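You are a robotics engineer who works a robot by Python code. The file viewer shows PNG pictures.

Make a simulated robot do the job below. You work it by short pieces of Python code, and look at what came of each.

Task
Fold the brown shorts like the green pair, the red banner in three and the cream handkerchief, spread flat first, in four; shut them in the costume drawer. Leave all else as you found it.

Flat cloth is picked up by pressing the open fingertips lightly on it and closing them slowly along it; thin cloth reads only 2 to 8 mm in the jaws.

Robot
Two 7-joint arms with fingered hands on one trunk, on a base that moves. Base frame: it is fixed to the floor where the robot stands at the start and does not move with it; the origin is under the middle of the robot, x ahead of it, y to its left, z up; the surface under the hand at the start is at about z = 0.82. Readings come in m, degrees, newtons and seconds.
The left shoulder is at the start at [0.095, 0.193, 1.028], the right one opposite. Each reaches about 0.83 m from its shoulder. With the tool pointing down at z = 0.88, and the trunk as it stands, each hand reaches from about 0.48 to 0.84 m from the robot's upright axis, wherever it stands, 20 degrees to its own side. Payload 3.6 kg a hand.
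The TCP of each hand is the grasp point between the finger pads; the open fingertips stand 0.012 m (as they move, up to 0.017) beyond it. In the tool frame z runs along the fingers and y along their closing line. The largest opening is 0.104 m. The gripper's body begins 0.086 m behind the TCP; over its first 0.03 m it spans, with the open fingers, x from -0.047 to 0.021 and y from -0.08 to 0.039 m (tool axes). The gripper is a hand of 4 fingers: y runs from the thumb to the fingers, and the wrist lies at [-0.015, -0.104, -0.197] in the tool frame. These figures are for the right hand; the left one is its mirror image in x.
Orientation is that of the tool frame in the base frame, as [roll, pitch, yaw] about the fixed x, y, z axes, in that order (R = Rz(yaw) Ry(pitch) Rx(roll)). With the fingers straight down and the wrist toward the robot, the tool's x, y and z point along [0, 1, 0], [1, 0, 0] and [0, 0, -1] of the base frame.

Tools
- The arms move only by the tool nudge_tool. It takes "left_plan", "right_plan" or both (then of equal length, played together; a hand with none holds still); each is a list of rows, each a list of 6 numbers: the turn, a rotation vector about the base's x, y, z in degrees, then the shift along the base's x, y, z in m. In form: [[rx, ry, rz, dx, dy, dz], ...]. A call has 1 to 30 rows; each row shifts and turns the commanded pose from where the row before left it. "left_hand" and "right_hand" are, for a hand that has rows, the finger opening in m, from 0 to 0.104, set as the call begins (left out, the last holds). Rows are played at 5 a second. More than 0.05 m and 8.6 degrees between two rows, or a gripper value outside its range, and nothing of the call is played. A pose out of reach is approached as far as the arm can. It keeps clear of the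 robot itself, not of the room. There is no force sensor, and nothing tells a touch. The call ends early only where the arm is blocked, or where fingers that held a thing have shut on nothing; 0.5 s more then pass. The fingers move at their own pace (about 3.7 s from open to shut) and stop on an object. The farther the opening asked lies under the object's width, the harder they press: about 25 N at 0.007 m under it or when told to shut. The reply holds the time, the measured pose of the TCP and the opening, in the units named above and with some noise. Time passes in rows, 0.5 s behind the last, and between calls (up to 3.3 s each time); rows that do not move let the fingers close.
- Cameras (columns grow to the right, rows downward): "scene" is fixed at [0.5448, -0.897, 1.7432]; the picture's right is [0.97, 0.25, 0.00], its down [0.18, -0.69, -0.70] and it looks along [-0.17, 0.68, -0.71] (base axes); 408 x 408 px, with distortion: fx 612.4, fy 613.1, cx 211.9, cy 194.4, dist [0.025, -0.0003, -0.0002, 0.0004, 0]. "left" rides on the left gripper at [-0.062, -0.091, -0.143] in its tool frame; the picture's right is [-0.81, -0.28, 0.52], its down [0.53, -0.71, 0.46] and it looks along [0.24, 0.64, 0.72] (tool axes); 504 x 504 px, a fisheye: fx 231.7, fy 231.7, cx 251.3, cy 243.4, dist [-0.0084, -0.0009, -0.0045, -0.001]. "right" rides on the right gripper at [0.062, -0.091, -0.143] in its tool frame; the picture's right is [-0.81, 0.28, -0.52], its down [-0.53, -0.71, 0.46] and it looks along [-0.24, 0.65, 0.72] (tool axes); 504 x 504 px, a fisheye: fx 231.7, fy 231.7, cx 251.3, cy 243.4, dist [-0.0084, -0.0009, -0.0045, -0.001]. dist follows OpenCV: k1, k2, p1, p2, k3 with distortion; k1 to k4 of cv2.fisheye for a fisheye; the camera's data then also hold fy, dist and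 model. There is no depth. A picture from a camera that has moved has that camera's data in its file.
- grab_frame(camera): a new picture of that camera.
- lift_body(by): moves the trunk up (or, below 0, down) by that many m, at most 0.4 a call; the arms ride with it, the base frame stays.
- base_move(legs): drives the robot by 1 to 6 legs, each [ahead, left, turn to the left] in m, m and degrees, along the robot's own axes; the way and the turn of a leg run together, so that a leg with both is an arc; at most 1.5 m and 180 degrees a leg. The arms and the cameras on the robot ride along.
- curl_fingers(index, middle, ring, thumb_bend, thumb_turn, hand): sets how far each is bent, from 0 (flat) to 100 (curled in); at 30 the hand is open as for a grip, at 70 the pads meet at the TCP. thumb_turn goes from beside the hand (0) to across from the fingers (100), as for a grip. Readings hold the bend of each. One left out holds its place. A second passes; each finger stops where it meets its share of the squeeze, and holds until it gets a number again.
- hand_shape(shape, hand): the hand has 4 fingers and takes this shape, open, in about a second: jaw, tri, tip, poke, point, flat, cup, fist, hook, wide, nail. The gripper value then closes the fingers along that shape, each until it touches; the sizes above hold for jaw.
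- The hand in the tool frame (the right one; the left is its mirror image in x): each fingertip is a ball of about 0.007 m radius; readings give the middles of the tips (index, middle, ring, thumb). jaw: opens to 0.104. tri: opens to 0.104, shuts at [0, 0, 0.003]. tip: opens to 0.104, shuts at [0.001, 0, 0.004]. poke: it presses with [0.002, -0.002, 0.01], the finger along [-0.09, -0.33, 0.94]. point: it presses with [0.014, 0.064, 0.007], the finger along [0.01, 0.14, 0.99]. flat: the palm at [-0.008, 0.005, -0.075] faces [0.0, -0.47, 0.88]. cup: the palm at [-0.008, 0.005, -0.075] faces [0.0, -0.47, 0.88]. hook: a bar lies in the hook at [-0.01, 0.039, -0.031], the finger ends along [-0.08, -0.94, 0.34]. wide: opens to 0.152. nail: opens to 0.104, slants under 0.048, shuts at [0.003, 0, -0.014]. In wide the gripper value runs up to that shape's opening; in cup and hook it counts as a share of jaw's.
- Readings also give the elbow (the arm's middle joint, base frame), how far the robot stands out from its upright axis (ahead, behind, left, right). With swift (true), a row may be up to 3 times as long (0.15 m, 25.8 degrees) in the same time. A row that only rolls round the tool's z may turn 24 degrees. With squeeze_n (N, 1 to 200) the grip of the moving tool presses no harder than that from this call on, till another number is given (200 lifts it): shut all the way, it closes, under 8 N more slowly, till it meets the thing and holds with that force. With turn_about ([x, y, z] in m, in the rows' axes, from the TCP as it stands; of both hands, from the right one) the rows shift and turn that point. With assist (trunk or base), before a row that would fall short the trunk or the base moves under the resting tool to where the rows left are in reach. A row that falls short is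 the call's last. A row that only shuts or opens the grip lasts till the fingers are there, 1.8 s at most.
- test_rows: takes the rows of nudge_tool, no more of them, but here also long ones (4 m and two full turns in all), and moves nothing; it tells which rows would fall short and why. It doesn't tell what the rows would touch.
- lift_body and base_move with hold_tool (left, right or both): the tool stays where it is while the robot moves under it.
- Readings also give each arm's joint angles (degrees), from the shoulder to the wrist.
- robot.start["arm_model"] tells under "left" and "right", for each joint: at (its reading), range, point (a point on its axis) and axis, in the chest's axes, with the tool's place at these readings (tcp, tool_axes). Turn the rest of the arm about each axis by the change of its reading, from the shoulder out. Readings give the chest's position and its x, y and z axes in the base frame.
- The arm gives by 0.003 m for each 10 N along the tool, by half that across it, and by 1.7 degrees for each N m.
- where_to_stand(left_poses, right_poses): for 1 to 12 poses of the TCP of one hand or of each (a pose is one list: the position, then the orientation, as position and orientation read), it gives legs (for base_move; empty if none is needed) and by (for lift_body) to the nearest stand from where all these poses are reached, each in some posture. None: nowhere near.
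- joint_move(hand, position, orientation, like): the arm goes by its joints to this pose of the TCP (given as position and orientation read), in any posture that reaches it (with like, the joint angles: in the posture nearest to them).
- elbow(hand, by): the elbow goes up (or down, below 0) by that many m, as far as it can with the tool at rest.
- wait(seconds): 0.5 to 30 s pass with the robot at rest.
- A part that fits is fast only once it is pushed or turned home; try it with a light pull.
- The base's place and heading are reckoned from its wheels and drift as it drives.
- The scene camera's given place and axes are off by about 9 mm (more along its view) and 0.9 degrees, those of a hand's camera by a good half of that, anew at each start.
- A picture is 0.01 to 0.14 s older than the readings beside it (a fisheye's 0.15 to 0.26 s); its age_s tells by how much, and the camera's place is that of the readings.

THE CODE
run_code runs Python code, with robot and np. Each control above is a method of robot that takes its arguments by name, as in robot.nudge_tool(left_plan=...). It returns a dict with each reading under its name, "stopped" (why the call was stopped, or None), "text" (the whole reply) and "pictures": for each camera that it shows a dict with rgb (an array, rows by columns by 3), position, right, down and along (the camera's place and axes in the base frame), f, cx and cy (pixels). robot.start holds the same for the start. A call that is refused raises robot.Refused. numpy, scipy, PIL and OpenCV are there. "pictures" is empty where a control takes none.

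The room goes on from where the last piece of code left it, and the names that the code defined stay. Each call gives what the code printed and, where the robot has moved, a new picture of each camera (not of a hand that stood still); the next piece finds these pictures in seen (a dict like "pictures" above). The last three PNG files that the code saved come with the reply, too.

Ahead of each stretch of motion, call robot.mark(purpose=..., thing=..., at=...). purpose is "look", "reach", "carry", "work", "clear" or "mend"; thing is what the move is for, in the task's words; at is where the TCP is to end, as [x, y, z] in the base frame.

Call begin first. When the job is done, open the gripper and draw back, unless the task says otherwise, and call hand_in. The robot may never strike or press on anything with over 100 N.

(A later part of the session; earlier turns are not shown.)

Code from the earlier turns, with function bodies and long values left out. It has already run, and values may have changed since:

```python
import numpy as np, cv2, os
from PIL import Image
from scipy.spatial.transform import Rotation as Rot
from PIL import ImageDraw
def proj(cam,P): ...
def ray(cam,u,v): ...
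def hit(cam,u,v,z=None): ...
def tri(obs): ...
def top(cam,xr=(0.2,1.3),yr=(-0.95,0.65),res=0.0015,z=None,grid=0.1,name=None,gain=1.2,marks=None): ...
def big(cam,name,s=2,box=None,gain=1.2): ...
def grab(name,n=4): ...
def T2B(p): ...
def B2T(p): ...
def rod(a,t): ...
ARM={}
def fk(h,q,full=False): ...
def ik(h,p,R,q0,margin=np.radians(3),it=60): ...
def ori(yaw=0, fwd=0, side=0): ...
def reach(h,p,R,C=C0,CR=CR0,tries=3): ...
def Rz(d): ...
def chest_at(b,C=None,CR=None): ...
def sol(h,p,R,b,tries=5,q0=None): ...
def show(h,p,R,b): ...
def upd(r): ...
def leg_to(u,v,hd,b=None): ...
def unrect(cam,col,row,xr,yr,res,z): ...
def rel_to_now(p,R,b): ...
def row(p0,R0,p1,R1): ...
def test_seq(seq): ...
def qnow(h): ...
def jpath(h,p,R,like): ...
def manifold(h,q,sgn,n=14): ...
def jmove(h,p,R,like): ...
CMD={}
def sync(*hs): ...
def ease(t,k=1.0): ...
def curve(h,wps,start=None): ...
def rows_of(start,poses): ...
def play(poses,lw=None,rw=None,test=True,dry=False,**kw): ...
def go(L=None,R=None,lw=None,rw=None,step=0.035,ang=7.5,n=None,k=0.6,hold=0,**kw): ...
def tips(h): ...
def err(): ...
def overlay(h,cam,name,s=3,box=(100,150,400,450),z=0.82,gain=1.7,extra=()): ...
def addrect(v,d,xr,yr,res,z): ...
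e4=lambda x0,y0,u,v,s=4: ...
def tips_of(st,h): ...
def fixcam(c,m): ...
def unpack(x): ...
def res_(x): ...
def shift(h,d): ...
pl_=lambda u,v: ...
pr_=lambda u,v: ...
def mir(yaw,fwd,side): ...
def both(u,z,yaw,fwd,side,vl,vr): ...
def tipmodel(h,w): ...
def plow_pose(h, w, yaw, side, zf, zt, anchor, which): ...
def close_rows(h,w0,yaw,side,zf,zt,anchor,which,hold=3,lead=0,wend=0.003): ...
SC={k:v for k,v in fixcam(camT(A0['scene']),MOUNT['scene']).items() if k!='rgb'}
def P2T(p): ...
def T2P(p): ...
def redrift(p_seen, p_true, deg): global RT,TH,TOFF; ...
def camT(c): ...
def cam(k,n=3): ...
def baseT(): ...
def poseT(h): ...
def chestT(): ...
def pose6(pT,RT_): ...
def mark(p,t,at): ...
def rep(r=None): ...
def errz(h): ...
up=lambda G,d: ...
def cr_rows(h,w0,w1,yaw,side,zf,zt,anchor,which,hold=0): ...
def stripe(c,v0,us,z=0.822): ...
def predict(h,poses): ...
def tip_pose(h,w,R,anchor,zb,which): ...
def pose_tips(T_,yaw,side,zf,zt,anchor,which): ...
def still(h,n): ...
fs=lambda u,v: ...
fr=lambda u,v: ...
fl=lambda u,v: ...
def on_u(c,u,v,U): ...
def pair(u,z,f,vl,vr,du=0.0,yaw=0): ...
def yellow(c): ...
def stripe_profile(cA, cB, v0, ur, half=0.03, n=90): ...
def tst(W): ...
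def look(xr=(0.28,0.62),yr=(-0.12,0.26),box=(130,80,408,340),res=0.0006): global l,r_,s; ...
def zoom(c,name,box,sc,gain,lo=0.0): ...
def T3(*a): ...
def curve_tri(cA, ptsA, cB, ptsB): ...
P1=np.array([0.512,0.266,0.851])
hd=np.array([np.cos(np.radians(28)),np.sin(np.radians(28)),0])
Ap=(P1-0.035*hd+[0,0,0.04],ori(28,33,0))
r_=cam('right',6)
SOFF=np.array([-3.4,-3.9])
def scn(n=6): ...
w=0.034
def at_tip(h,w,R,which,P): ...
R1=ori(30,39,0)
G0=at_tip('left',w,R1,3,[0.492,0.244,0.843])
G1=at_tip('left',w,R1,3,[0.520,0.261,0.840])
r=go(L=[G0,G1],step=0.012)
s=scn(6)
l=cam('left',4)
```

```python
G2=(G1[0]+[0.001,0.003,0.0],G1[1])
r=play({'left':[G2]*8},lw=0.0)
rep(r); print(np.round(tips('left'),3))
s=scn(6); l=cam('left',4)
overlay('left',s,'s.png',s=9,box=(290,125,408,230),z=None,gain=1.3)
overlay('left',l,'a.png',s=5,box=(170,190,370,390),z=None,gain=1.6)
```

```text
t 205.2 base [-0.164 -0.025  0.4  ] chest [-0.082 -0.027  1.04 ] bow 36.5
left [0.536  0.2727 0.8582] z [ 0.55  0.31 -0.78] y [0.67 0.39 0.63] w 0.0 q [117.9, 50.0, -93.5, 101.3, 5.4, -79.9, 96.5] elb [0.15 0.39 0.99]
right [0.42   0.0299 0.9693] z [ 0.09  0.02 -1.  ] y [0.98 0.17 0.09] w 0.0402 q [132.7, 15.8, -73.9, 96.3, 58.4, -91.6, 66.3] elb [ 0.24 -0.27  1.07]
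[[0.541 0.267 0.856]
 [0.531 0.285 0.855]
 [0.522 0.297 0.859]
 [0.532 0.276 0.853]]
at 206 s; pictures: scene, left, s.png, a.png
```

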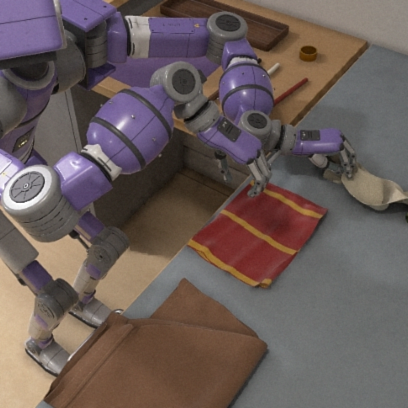

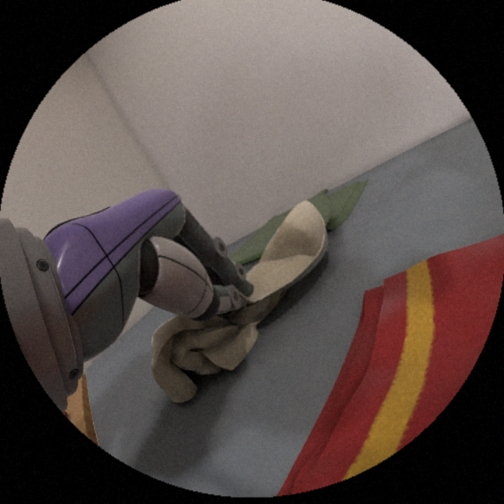

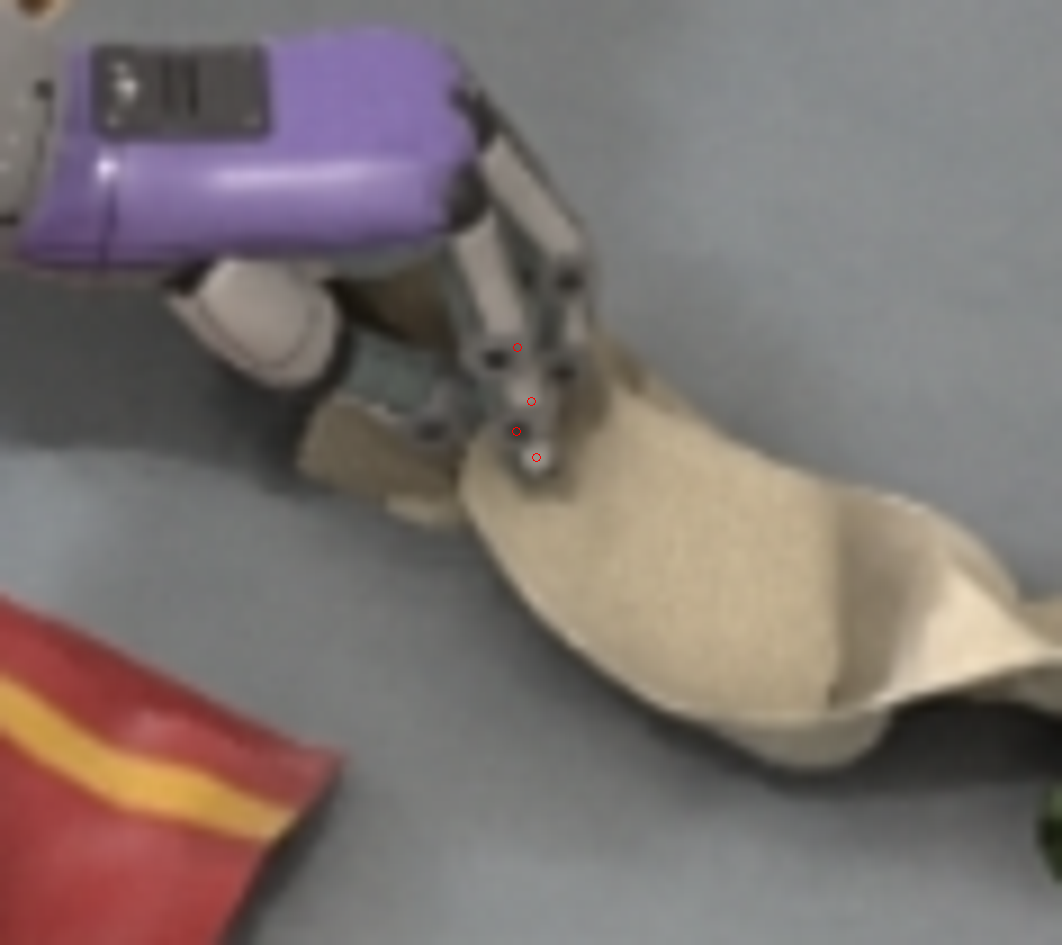

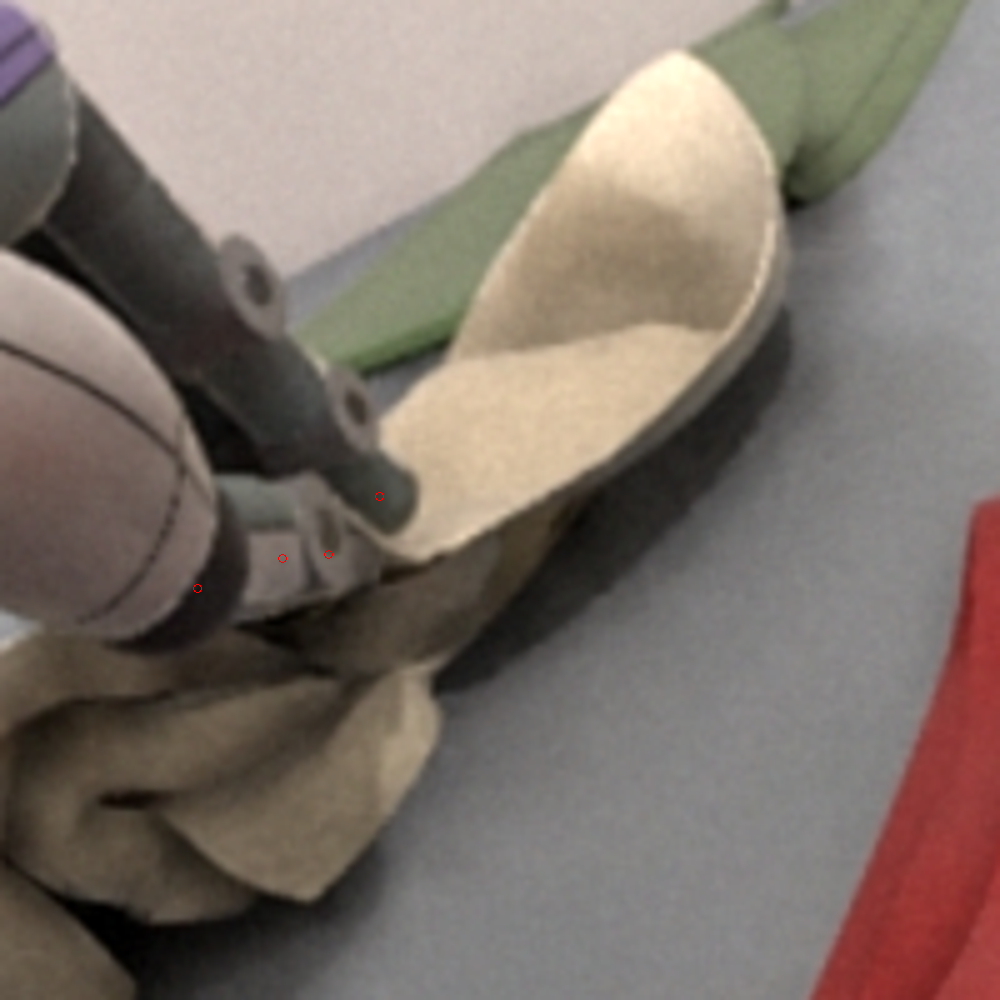

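```python
Lw=[([0.525,0.272,0.93],ori(22,36,0)),([0.505,0.255,1.08],ori(8,38,0)),([0.49,0.225,1.26],ori(0,45,0))]
Rw=[([0.43,-0.03,0.985],ori(5,8,20)),([0.45,-0.06,1.0],ori(0,10,55))]
go(L=Lw,R=Rw,dry=True); print(predict('left',Lw),predict('right',Rw))
mark('work','cream handkerchief',Lw[-1][0])
r=go(L=Lw,R=Rw,step=0.025)
if r is not None:
    rep(r)
    s=scn(3); l=cam('left',2); r_=cam('right',2)
    big(s,'s.png',3.6,box=(150,0,408,290))
    I=Image.new('RGB',(1008,504)); I.paste(Image.fromarray(np.clip(l['rgb']*1.4,0,255).astype(np.uint8)),(0,0)); I.paste(Image.fromarray(np.clip(r_['rgb']*1.6,0,255).astype(np.uint8)),(504,0)); I.resize((1612,806),Image.BICUBIC).save('lr.png')
```

```text
N 16
TEST: every row is in reach
left fingertips at the last pose, as now bent (base frame): [[0.54, 0.023, 1.258], [0.548, 0.039, 1.258], [0.55, 0.056, 1.26], [0.539, 0.034, 1.256]]
right fingertips at the last pose, as now bent (base frame): [[0.426, -0.223, 1.007], [0.424, -0.233, 0.993], [0.422, -0.247, 0.982], [0.374, -0.208, 0.993]]
(np.float64(0.953), np.float64(0.968), array([158.,  52., -76.,  92.,  57., -65.,  43.])) (np.float64(0.958), np.float64(0.9), array([105.,  47., -51., 109.,  68., -47.,  73.]))
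t 210.9 base [-0.164 -0.025  0.4  ] chest [-0.082 -0.027  1.04 ] bow 36.4
left [0.4894 0.2248 1.2597] z [ 0.71  0.   -0.71] y [0.71 0.   0.71] w 0.0 q [152.3, 50.8, -68.3, 91.8, 54.8, -67.8, 41.0] elb [0.12 0.39 1.13]
right [ 0.4502 -0.0599  0.9998] z [ 0.1   0.82 -0.57] y [0.98 0.   0.18] w 0.0402 q [105.2, 46.9, -51.9, 108.6, 67.9, -46.9, 73.2] elb [ 0.16 -0.43  0.96]
at 212 s; pictures: scene, right, left, s.png, lr.png
```

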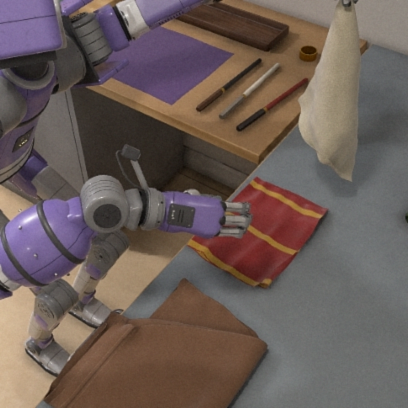

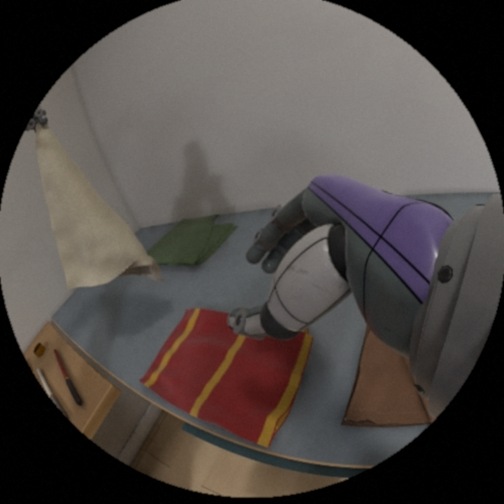

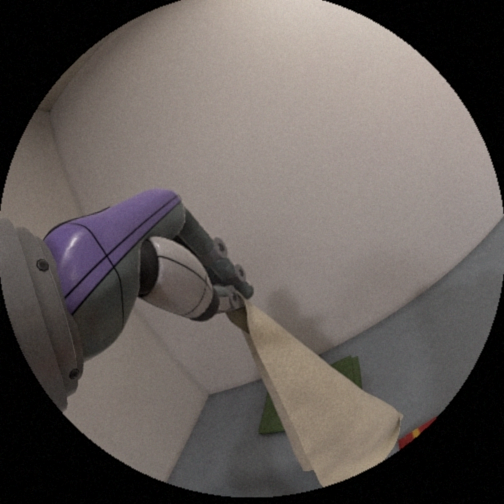

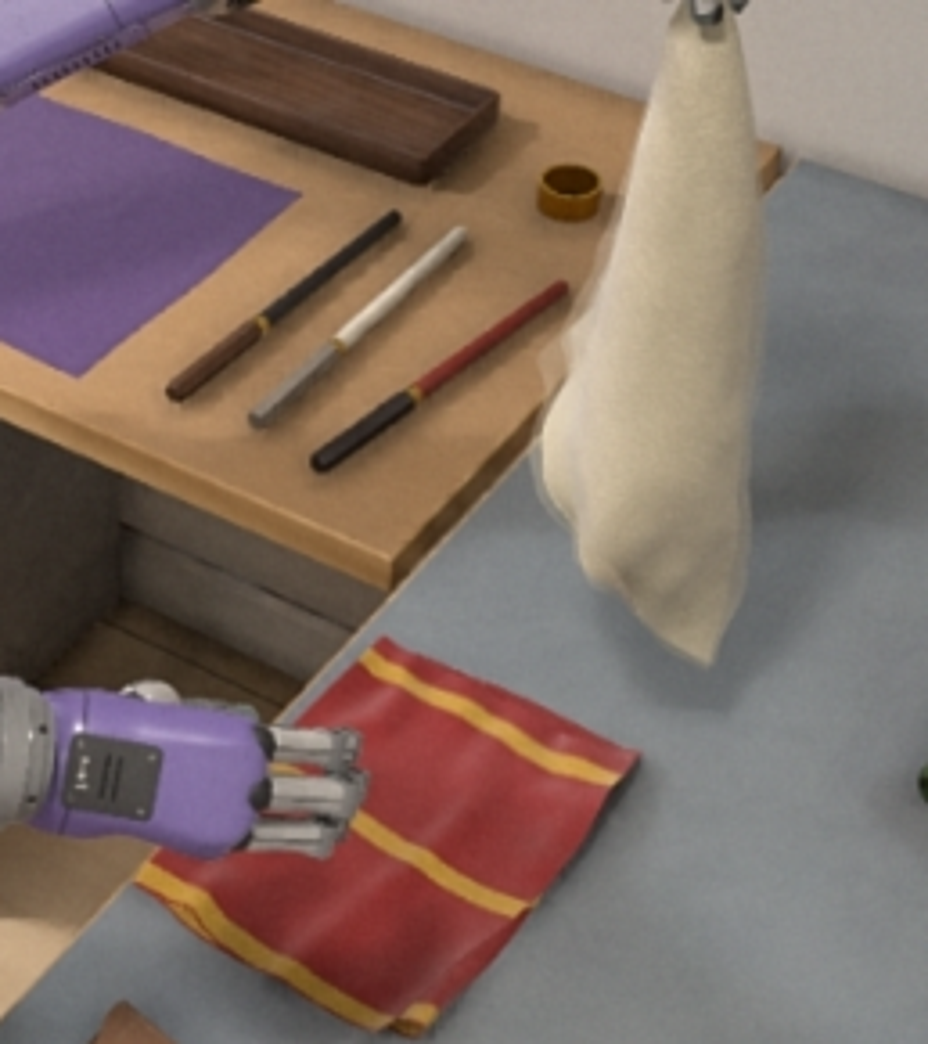

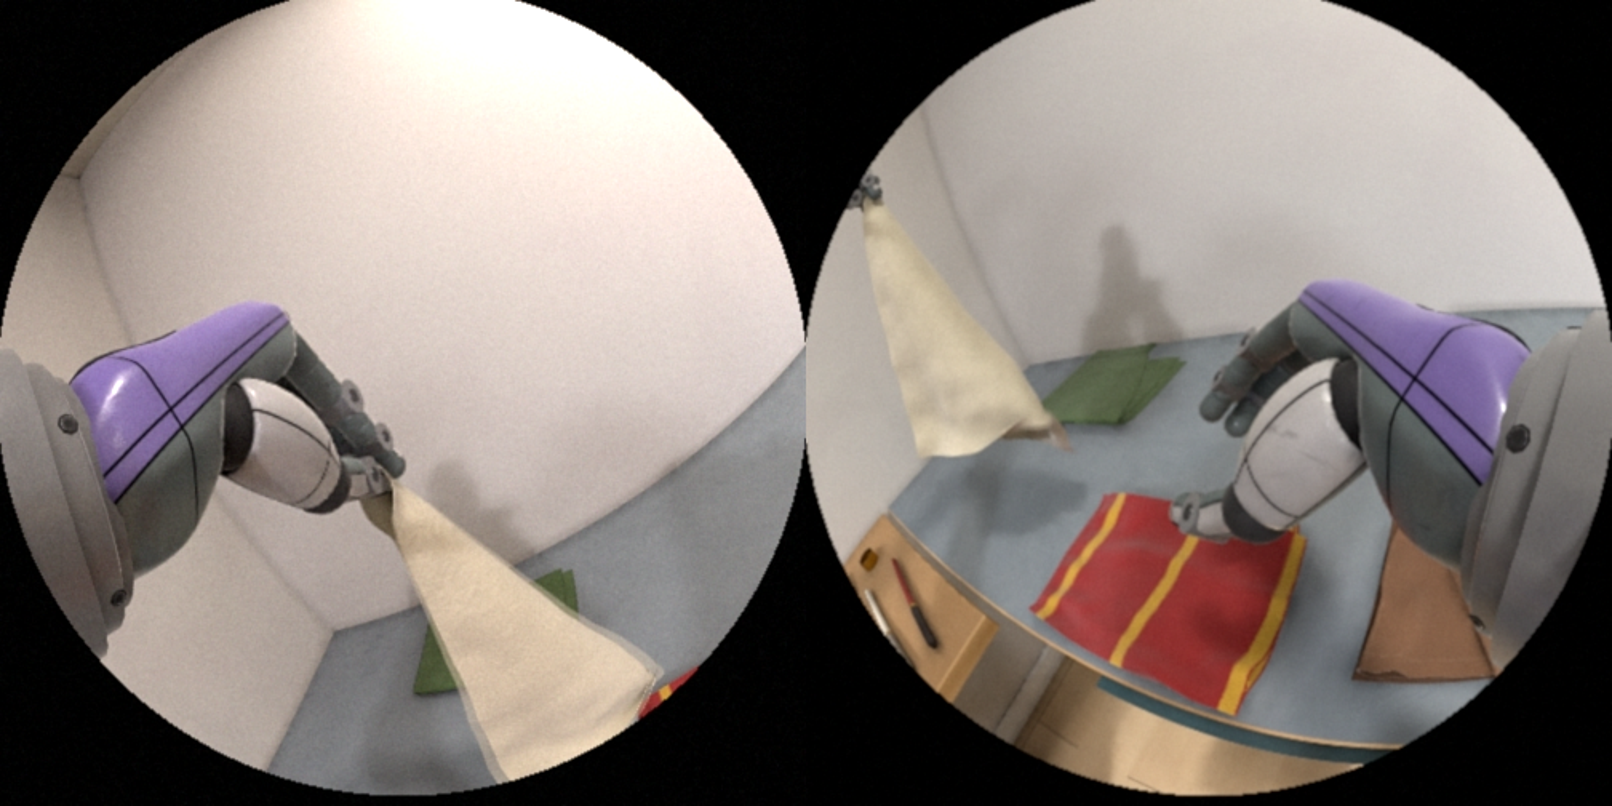

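```python
s=scn(4); l=cam('left',3); r_=cam('right',3)
zoom(s,'s.png',(280,0,380,200),6,1.25,10); zoom(l,'a.png',(215,285,425,500),5,1.5,10); zoom(r_,'b.png',(20,105,180,305),6,1.6,10)
```

```text
at 217 s; pictures: s.png, a.png, b.png
```

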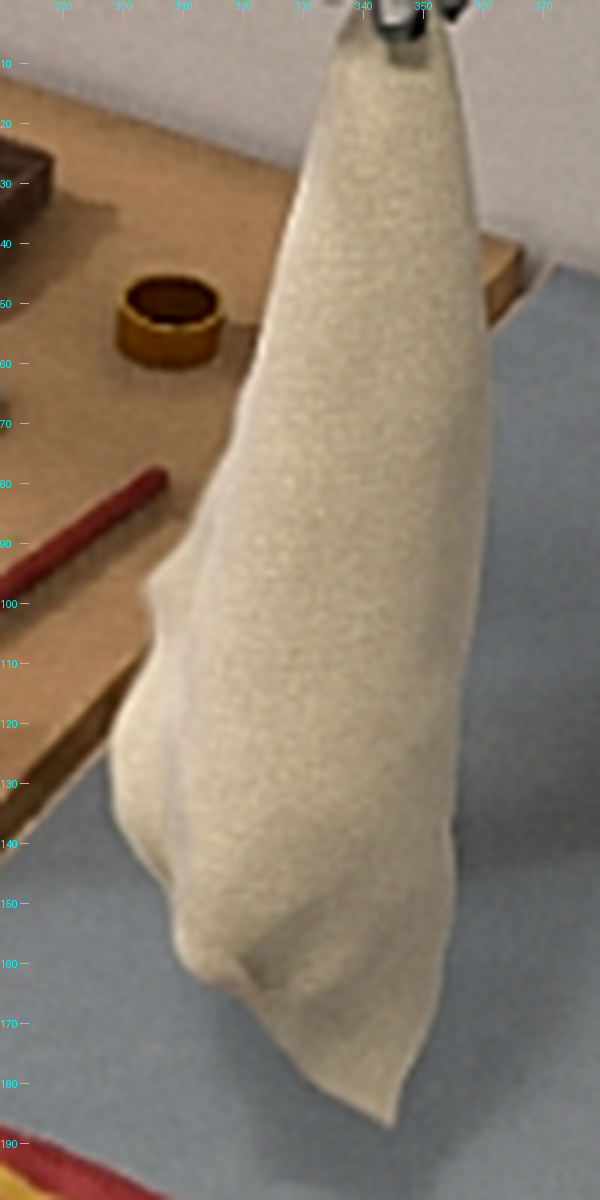

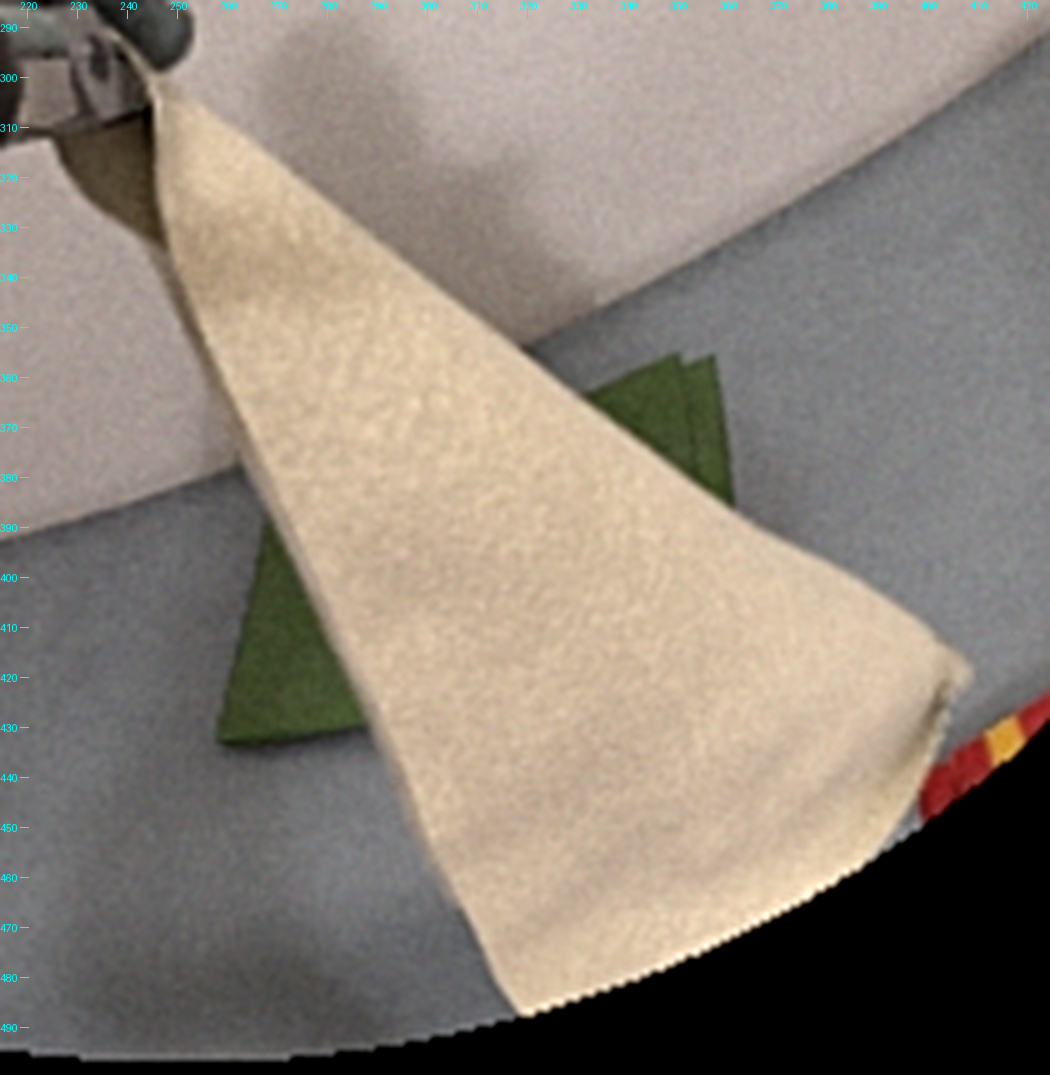

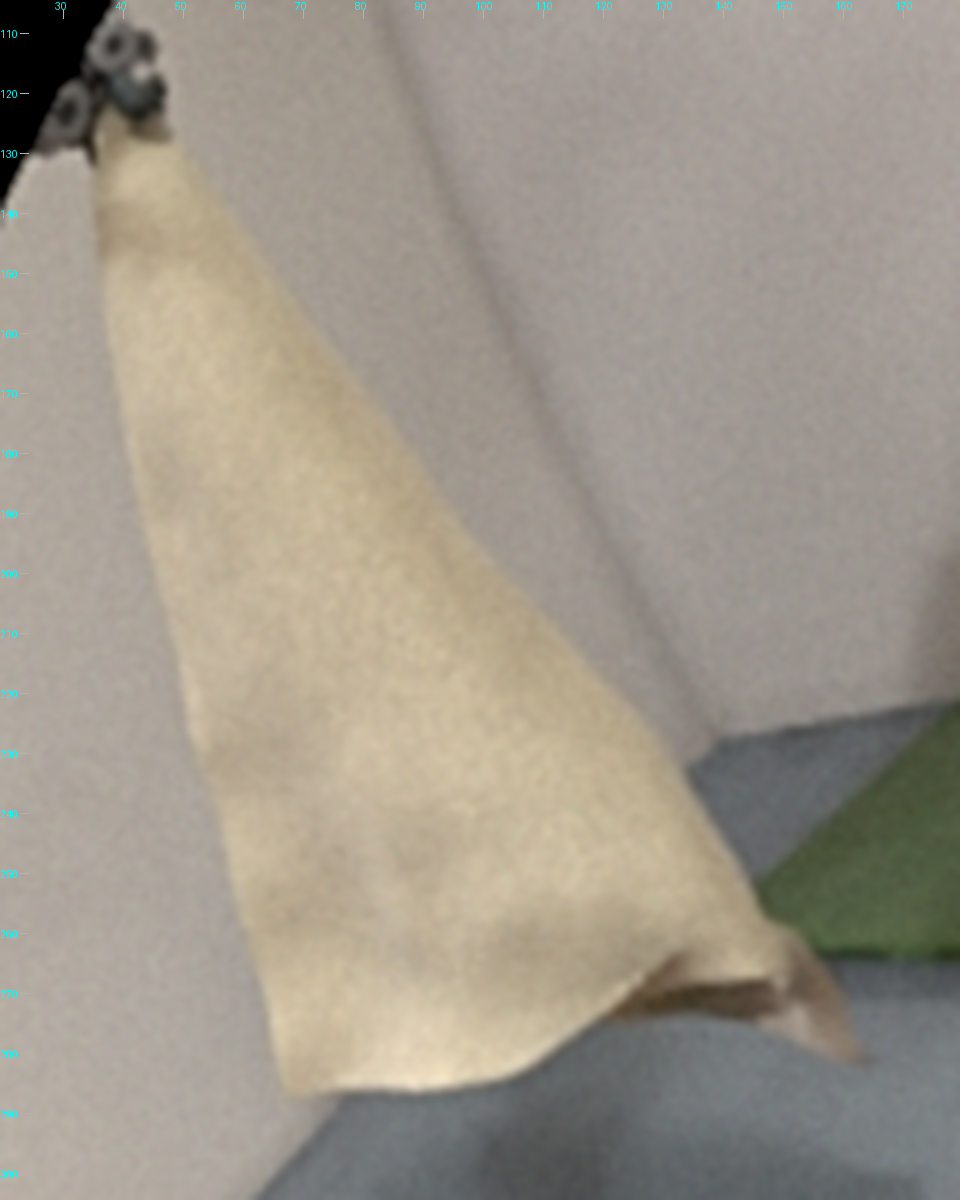

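```python
def epi(cA,px,cB,name,box,sc,gain=1.3,ds=np.arange(0.2,0.6,0.02)):
    zoom(cB,name,box,sc,gain,10); I=Image.open(name); D=ImageDraw.Draw(I)
    for q,col in zip(px,['red','lime','cyan','yellow','magenta','orange']):
        o=np.array(cA['position']); d=hit(cA,q[0],q[1],o[2]-0.1)-o; d/=np.linalg.norm(d)
        for t in ds:
            a=(proj(cB,o+t*d)+0.5-np.array(box[:2]))*sc; D.ellipse([a[0]-2,a[1]-2,a[0]+2,a[1]+2],outline=col); D.text((a[0]+3,a[1]),'%d'%round(t*100),fill=col)
    I.save(name)
px=[(66.7,287),(100,286),(132,263),(164,281),(53,228)]
epi(r_,px,s,'s.png',(260,40,390,230),6); epi(r_,px,l,'a.png',(240,340,440,504),5)
print(np.round(r_['position'],3),np.round(l['position'],3))
print(T3((r_,164,281),(s,344.5,187.5)))
```

```text
[ 0.341 -0.141  1.108] [0.327 0.155 1.296]
(array([0.5542, 0.208 , 0.8857]), array([0.0062, 0.0062]))
at 217 s; pictures: s.png, a.png
```

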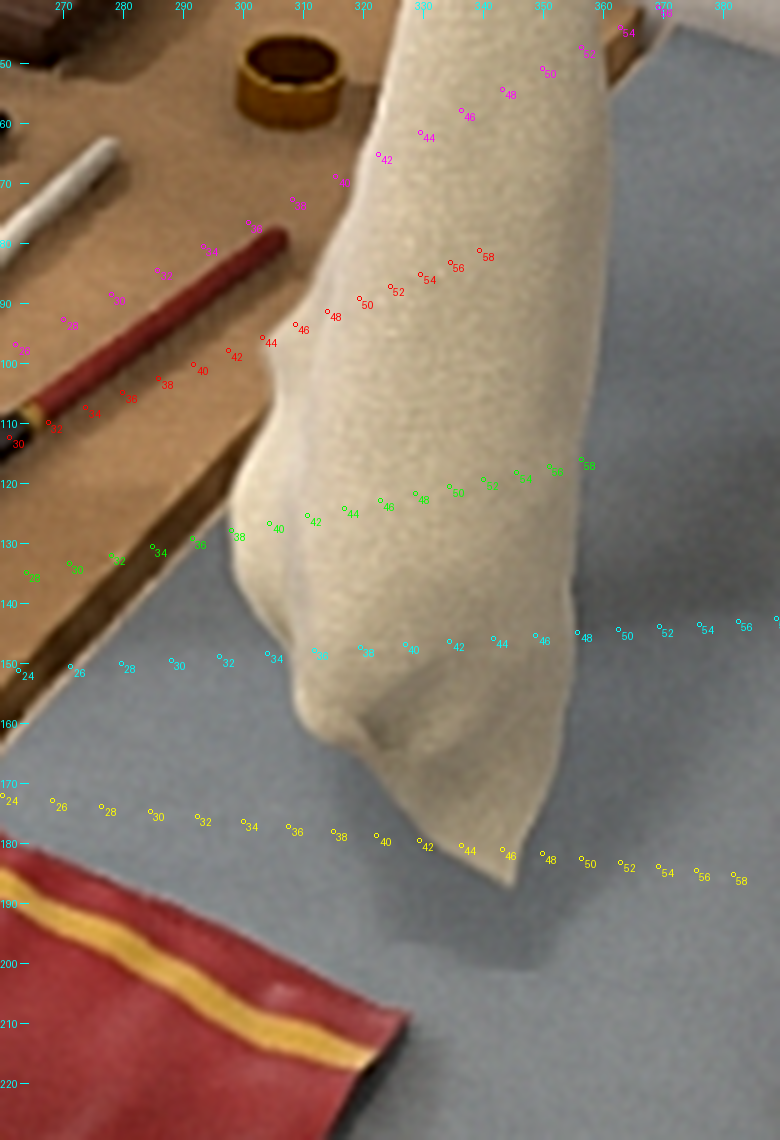

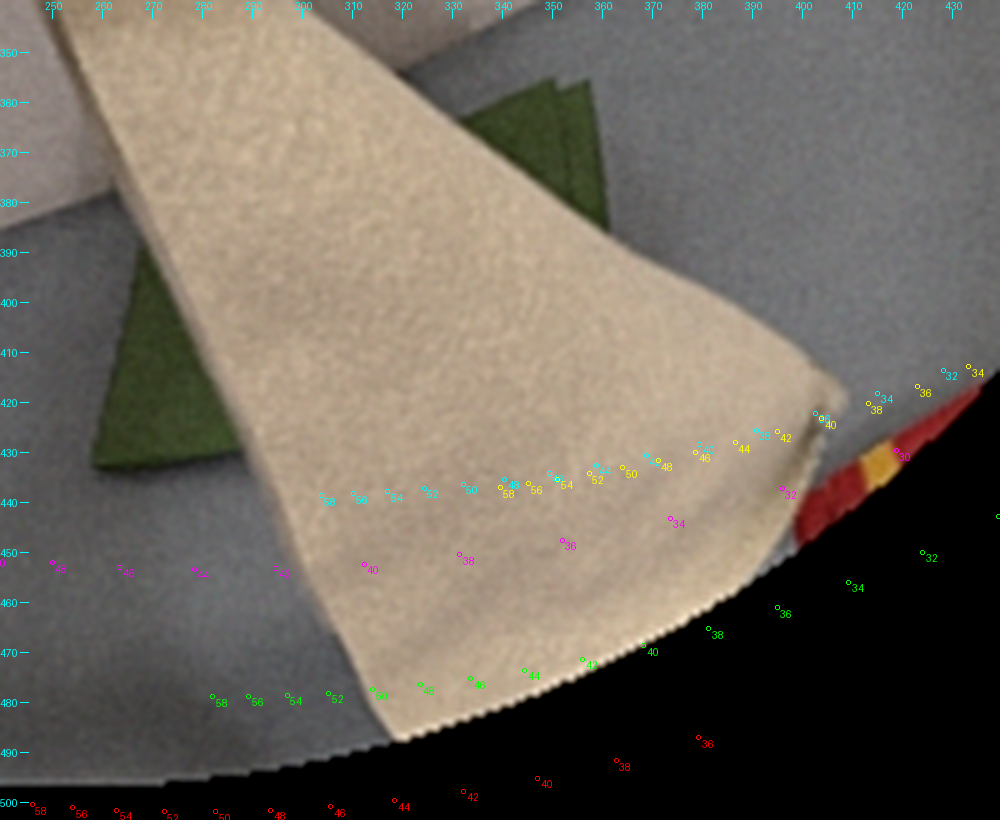

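```python
def along(cA,q,t):
    o=np.array(cA['position']); d=hit(cA,q[0],q[1],o[2]-0.1)-o; return o+t*d/np.linalg.norm(d)
for q,t in zip(px,(0.44,0.38,0.35,0.46,0.41)): print(np.round(along(r_,q,t),3))
print(T3((r_,66.7,287),(s,303.8,96.5)))
print({h:np.round(np.degrees(ARM[h]['rng'])).tolist() for h in ARM})
def frame(z,y):
    z=np.array(z,float); z/=np.linalg.norm(z); y=np.array(y,float); y-=z*(y@z); y/=np.linalg.norm(y); return np.c_[np.cross(y,z),y,z]
def shake(hd,pitch,roll=0):  # right hand: tool z at heading hd, pitched down; fingers on the right (roll 0) ... on top (roll 90)
    a,b=np.radians([hd,pitch]); z=np.array([np.cos(a)*np.cos(b),np.sin(a)*np.cos(b),-np.sin(b)]); y=np.array([np.sin(a),-np.cos(a),0]); upv=np.cross(y,z)
    return frame(z,np.cos(np.radians(roll))*y+np.sin(np.radians(roll))*upv)
def iktry(h,p,R,b,steps=8):
    C,CR=chest_at(b); q=qnow(h); C0,CR0=chestT(); p0,R0=poseT(h); p0=CR0.T@(p0-C0); R0=CR0.T@R0; p1=CR.T@(np.array(p)-C); R1=CR.T@R
    rv=Rot.from_matrix(R1@R0.T).as_rotvec()
    for i in range(1,steps+1):
        q,n=ik(h,p0+(p1-p0)*i/steps,Rot.from_rotvec(rv*i/steps).as_matrix()@R0,q,it=25)
    _,_,P,_=fk(h,q,True); return round(n,4),np.round(np.degrees(q)),np.round((P@CR.T+C)[3],2)
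for b in((-0.164,-0.025,0),(-0.02,-0.025,0)):
  for v in (0.15,0.28):
    for yaw,f in((60,35),(75,25),(90,15),(110,10),(130,5)):
        print(b,v,yaw,f,iktry('left',[0.48,v,1.23],ori(yaw,f,0),b))
```

```text
[0.408 0.28  0.999]
[0.44  0.203 0.982]
[0.487 0.153 0.989]
[0.55  0.207 0.893]
[0.443 0.256 1.094]
(array([0.4091, 0.2805, 0.998 ]), array([0.001, 0.001]))
{'left': [[-66.0, 170.0], [-23.0, 147.0], [-147.0, 147.0], [2.0, 144.0], [-164.0, 164.0], [-115.0, 115.0], [-172.0, 172.0]], 'right': [[-66.0, 170.0], [-23.0, 147.0], [-147.0, 147.0], [2.0, 144.0], [-164.0, 164.0], [-115.0, 115.0], [-172.0, 172.0]]}
(-0.164, -0.025, 0) 0.15 60 35 (np.float64(0.0025), array([ 167.,    6., -103.,   52.,   50., -112.,   77.]), array([0.17, 0.17, 1.23]))
(-0.164, -0.025, 0) 0.15 75 25 (np.float64(0.0189), array([ 164.,   -9., -109.,   18.,   55., -112.,   71.]), array([0.18, 0.09, 1.21]))
(-0.164, -0.025, 0) 0.15 90 15 (np.float64(0.0556), array([ 167.,  -11., -144.,   14.,   97., -112.,   80.]), array([0.18, 0.09, 1.21]))
(-0.164, -0.025, 0) 0.15 110 10 (np.float64(0.1118), array([ 167.,   -7., -144.,   17.,  102., -112.,   97.]), array([0.18, 0.11, 1.21]))
(-0.164, -0.025, 0) 0.15 130 5 (np.float64(0.1566), array([ 167.,   -3., -144.,   21.,  113., -112.,  122.]), array([0.18, 0.13, 1.21]))
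(-0.164, -0.025, 0) 0.28 60 35 (np.float64(0.0001), array([ 160.,   26.,  -88.,   66.,   33., -112.,   68.]), array([0.17, 0.28, 1.19]))
(-0.164, -0.025, 0) 0.28 75 25 (np.float64(0.0001), array([ 163.,    8., -100.,   29.,   44., -110.,   66.]), array([0.18, 0.18, 1.21]))
(-0.164, -0.025, 0) 0.28 90 15 (np.float64(0.0349), array([ 163.,    1., -112.,   11.,   57., -112.,   70.]), array([0.19, 0.15, 1.21]))
(-0.164, -0.025, 0) 0.28 110 10 (np.float64(0.0937), array([ 166.,    9., -109.,   28.,   60., -112.,   92.]), array([0.18, 0.19, 1.22]))
(-0.164, -0.025, 0) 0.28 130 5 (np.float64(0.13), array([ 167.,    6., -144.,   19.,  100., -112.,  107.]), array([0.18, 0.18, 1.21]))
(-0.02, -0.025, 0) 0.15 60 35 (np.float64(0.13), array([ 167.,   34.,  -89.,   97.,   51., -112.,   83.]), array([0.28, 0.32, 1.21]))
(-0.02, -0.025, 0) 0.15 75 25 (np.float64(0.1065), array([ 167.,  -20., -144.,    5.,   85., -112.,   59.]), array([0.31, 0.04, 1.2 ]))
(-0.02, -0.025, 0) 0.15 90 15 (np.float64(0.1114), array([ 167.,  -17.,  105.,    5., -161., -112.,   61.]), array([0.31, 0.1 , 1.22]))
(-0.02, -0.025, 0) 0.15 110 10 (np.float64(0.1142), array([ 167.,  -20.,  104.,   27., -161., -112.,   69.]), array([0.31, 0.09, 1.22]))
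(-0.02, -0.025, 0) 0.15 130 5 (np.float64(0.2202), array([ 167.,   -7., -144.,    5.,  101., -112.,   98.]), array([0.32, 0.11, 1.21]))
(-0.02, -0.025, 0) 0.28 60 35 (np.float64(0.0893), array([ 167.,   52.,  -86.,  105.,   43., -112.,   71.]), array([0.24, 0.4 , 1.17]))
(-0.02, -0.025, 0) 0.28 75 25 (np.float64(0.1334), array([ 167.,   40.,  -92.,   80.,   48., -112.,   75.]), array([0.27, 0.35, 1.19]))
(-0.02, -0.025, 0) 0.28 90 15 (np.float64(0.0905), array([ 167.,   -0., -144.,    5.,   85., -112.,   58.]), array([0.33, 0.15, 1.21]))
(-0.02, -0.025, 0) 0.28 110 10 (np.float64(0.1231), array([ 167.,    2., -144.,    5.,   85., -112.,   69.]), array([0.33, 0.16, 1.21]))
(-0.02, -0.025, 0) 0.28 130 5 (np.float64(0.1709), array([ 167.,    5., -144.,    5.,   88., -112.,   84.]), array([0.33, 0.18, 1.21]))
at 217 s; pictures: none, as the robot has not moved
```

```python
import itertools,time
off3=np.array([0.409,0.2805,0.998])-np.array([0.4894,0.2248,1.2597])
def cand(th,fl,pL,mis,side,fr):
    L=(np.array(pL,float),ori(th,fl,0)); c=L[0]+Rz(th)@off3; a=np.radians(112+th); d=-np.array([np.cos(a),np.sin(a),0])
    R=ori(22+th+mis,fr,side); g=c+0.018*d+[0,0,0.012]
    return L,(g-0.06*d+[0,0,0.01],R),(g,R)
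def tst2(Ls,Rs):
    return robot.test_rows(left_plan=rows_of(CMD['left'],Ls),right_plan=rows_of(CMD['right'],Rs))['text'].split('\nleft finger')[0]
t0=time.time()
for th,fl,pL in((45,35,[0.53,0.20,1.24]),(60,30,[0.51,0.25,1.24]),(30,35,[0.55,0.15,1.24]),(45,35,[0.55,0.12,1.24])):
    for mis,side,fr in((0,-35,0),(20,-35,15),(20,-50,15),(0,-55,20)):
        L,pre,g=cand(th,fl,pL,mis,side,fr)
        mid=(np.array([0.40,0.02,0.99]),ori(40,10,0))
        print(th,fl,pL,mis,side,fr,tst2([L,L,L],[mid,pre,g])[:230])
print(time.time()-t0)
```

```text
45 35 [0.53, 0.2, 1.24] 0 -35 0 every row is in reach
45 35 [0.53, 0.2, 1.24] 20 -35 15 every row is in reach
45 35 [0.53, 0.2, 1.24] 20 -50 15 every row is in reach
45 35 [0.53, 0.2, 1.24] 0 -55 20 every row is in reach
60 30 [0.51, 0.25, 1.24] 0 -35 0 every row is in reach
60 30 [0.51, 0.25, 1.24] 20 -35 15 every row is in reach
60 30 [0.51, 0.25, 1.24] 20 -50 15 every row is in reach
60 30 [0.51, 0.25, 1.24] 0 -55 20 every row is in reach
30 35 [0.55, 0.15, 1.24] 0 -35 0 right hand would fall short: row 2 (row 2: the arm would meet the other arm; short by 0.008 m and 2.0 degrees; another posture of the arm reaches the last pose; with assist the robot looks for a place from which the rows are in re
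30 35 [0.55, 0.15, 1.24] 20 -35 15 every row is in reach
30 35 [0.55, 0.15, 1.24] 20 -50 15 every row is in reach
30 35 [0.55, 0.15, 1.24] 0 -55 20 every row is in reach
45 35 [0.55, 0.12, 1.24] 0 -35 0 every row is in reach
45 35 [0.55, 0.12, 1.24] 20 -35 15 every row is in reach
45 35 [0.55, 0.12, 1.24] 20 -50 15 every row is in reach
45 35 [0.55, 0.12, 1.24] 0 -55 20 every row is in reach
1.9792087078094482
at 217 s; pictures: scene
```

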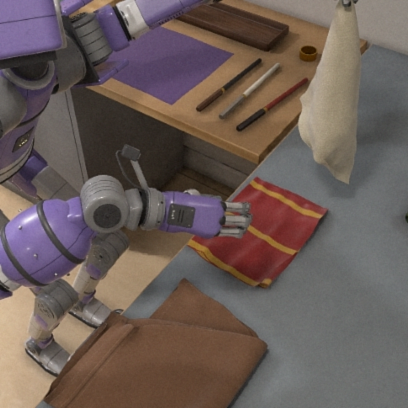

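```python
for th,fl,pL in((70,30,[0.50,0.25,1.24]),(75,25,[0.48,0.25,1.23]),(70,25,[0.50,0.20,1.23]),(80,25,[0.47,0.30,1.23]),(65,35,[0.52,0.18,1.24])):
    for hdg,pitch,roll in((th-68+15,35,30),(th-68+25,45,25),(th-68+25,25,40)):
        L=(np.array(pL,float),ori(th,fl,0)); c=L[0]+Rz(th)@off3; a=np.radians(112+th); d=-np.array([np.cos(a),np.sin(a),0])
        R=shake(hdg,pitch,roll); g=c+0.018*d+[0,0,0.012]
        mid=(np.array([0.40,0.02,0.99]),shake(30,40,60))
        print(th,fl,pL,hdg,pitch,roll,tst2([L,L,L],[mid,(g-0.06*d,R),(g,R)])[:200])
```

```text
70 30 [0.5, 0.25, 1.24] 17 35 30 right hand would fall short: row 2 (row 2: joint 2, 6 at its end (1 is at the shoulder); short by 0.017 m and 4.0 degrees; another posture of the arm reaches the last pose; with assist the robot looks
70 30 [0.5, 0.25, 1.24] 27 45 25 every row is in reach
70 30 [0.5, 0.25, 1.24] 27 25 40 every row is in reach
75 25 [0.48, 0.25, 1.23] 22 35 30 every row is in reach
75 25 [0.48, 0.25, 1.23] 32 45 25 every row is in reach
75 25 [0.48, 0.25, 1.23] 32 25 40 every row is in reach
70 25 [0.5, 0.2, 1.23] 17 35 30 left hand would fall short: row 2, 3 (row 2: the arm is stretched; short by 0.003 m and 1.0 degrees; the last pose is in reach with the trunk moved by 0.05 m; with assist the robot looks for a place f
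70 25 [0.5, 0.2, 1.23] 27 45 25 left hand would fall short: row 2, 3 (row 2: the arm is stretched; short by 0.003 m and 1.0 degrees; the last pose is in reach with the trunk moved by 0.05 m; with assist the robot looks for a place f
70 25 [0.5, 0.2, 1.23] 27 25 40 left hand would fall short: row 2, 3 (row 2: the arm is stretched; short by 0.003 m and 1.0 degrees; the last pose is in reach with the trunk moved by 0.05 m; with assist the robot looks for a place f
80 25 [0.47, 0.3, 1.23] 27 35 30 every row is in reach
80 25 [0.47, 0.3, 1.23] 37 45 25 every row is in reach
80 25 [0.47, 0.3, 1.23] 37 25 40 every row is in reach
65 35 [0.52, 0.18, 1.24] 12 35 30 every row is in reach
65 35 [0.52, 0.18, 1.24] 22 45 25 right hand would fall short: row 2 (row 2: joint 2, 6 at its end (1 is at the shoulder); short by 0.004 m and 2.0 degrees; another posture of the arm reaches the last pose; with assist the robot looks
65 35 [0.52, 0.18, 1.24] 22 25 40 every row is in reach
at 217 s; pictures: scene
```

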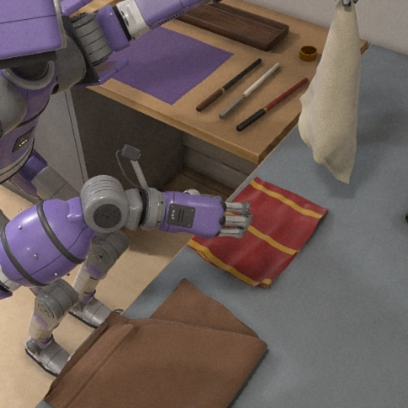

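```python
L=(np.array([0.505,0.25,1.24]),ori(72,30,0))
Rm=(np.array([0.375,0.085,0.995]),shake(35,38,42))
print(np.round(L[0]+Rz(72)@off3,3), predict('right',[Rm]))
mark('reach','cream handkerchief',L[0]+Rz(72)@off3)
r=go(L=[L],R=[Rm],rw=0.05,ang=4.5,k=0.9)
if r is not None:
    rep(r)
```

```text
[0.427 0.191 0.978] (np.float64(0.94), np.float64(0.9), array([ 112.,   10.,  -74.,  123.,    1., -106.,  109.]))
t 223.0 base [-0.164 -0.025  0.4  ] chest [-0.082 -0.027  1.041] bow 36.4
left [0.502  0.2501 1.2385] z [ 0.16  0.48 -0.86] y [0.27 0.82 0.5 ] w 0.0 q [158.9, 1.4, -83.9, 21.9, 24.1, -106.4, 61.6] elb [0.2  0.15 1.2 ]
right [0.3748 0.0854 0.9945] z [ 0.65  0.45 -0.61] y [ 0.76 -0.37  0.53] w 0.0488 q [111.7, 9.5, -73.5, 123.4, 0.3, -105.8, 108.9] elb [ 0.24 -0.24  0.96]
at 223 s; pictures: scene, right, left
```

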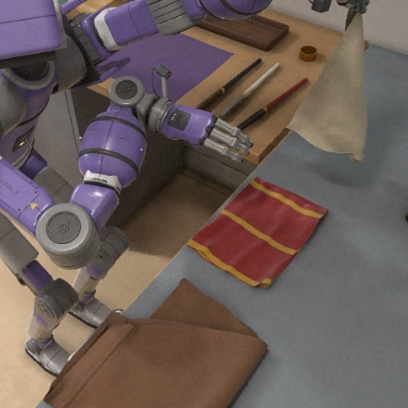

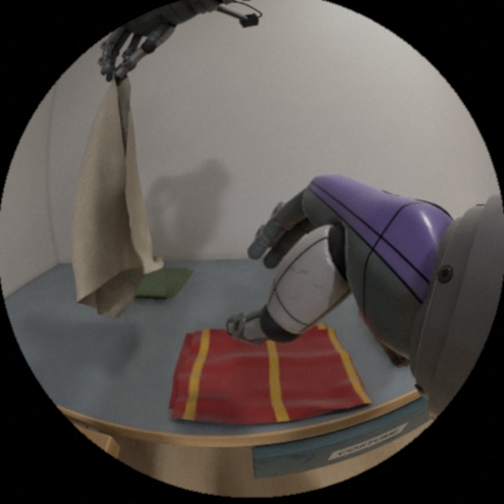

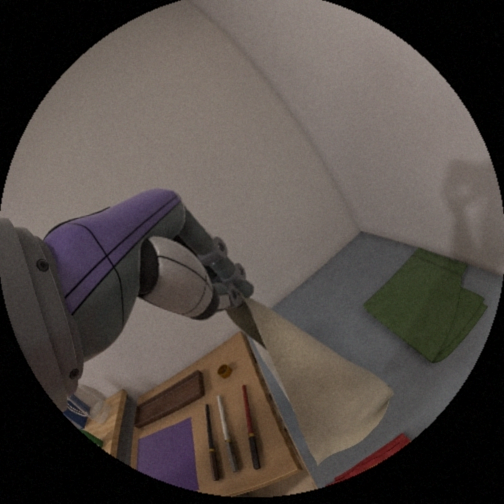

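```python
s=scn(3); l=cam('left',2); r_=cam('right',2)
zoom(s,'s.png',(230,0,400,220),5,1.25,10); zoom(l,'a.png',(180,250,460,504),3.5,1.5,10); zoom(r_,'b.png',(20,60,340,400),3.3,1.6,10)
```

```text
at 223 s; pictures: s.png, a.png, b.png
```

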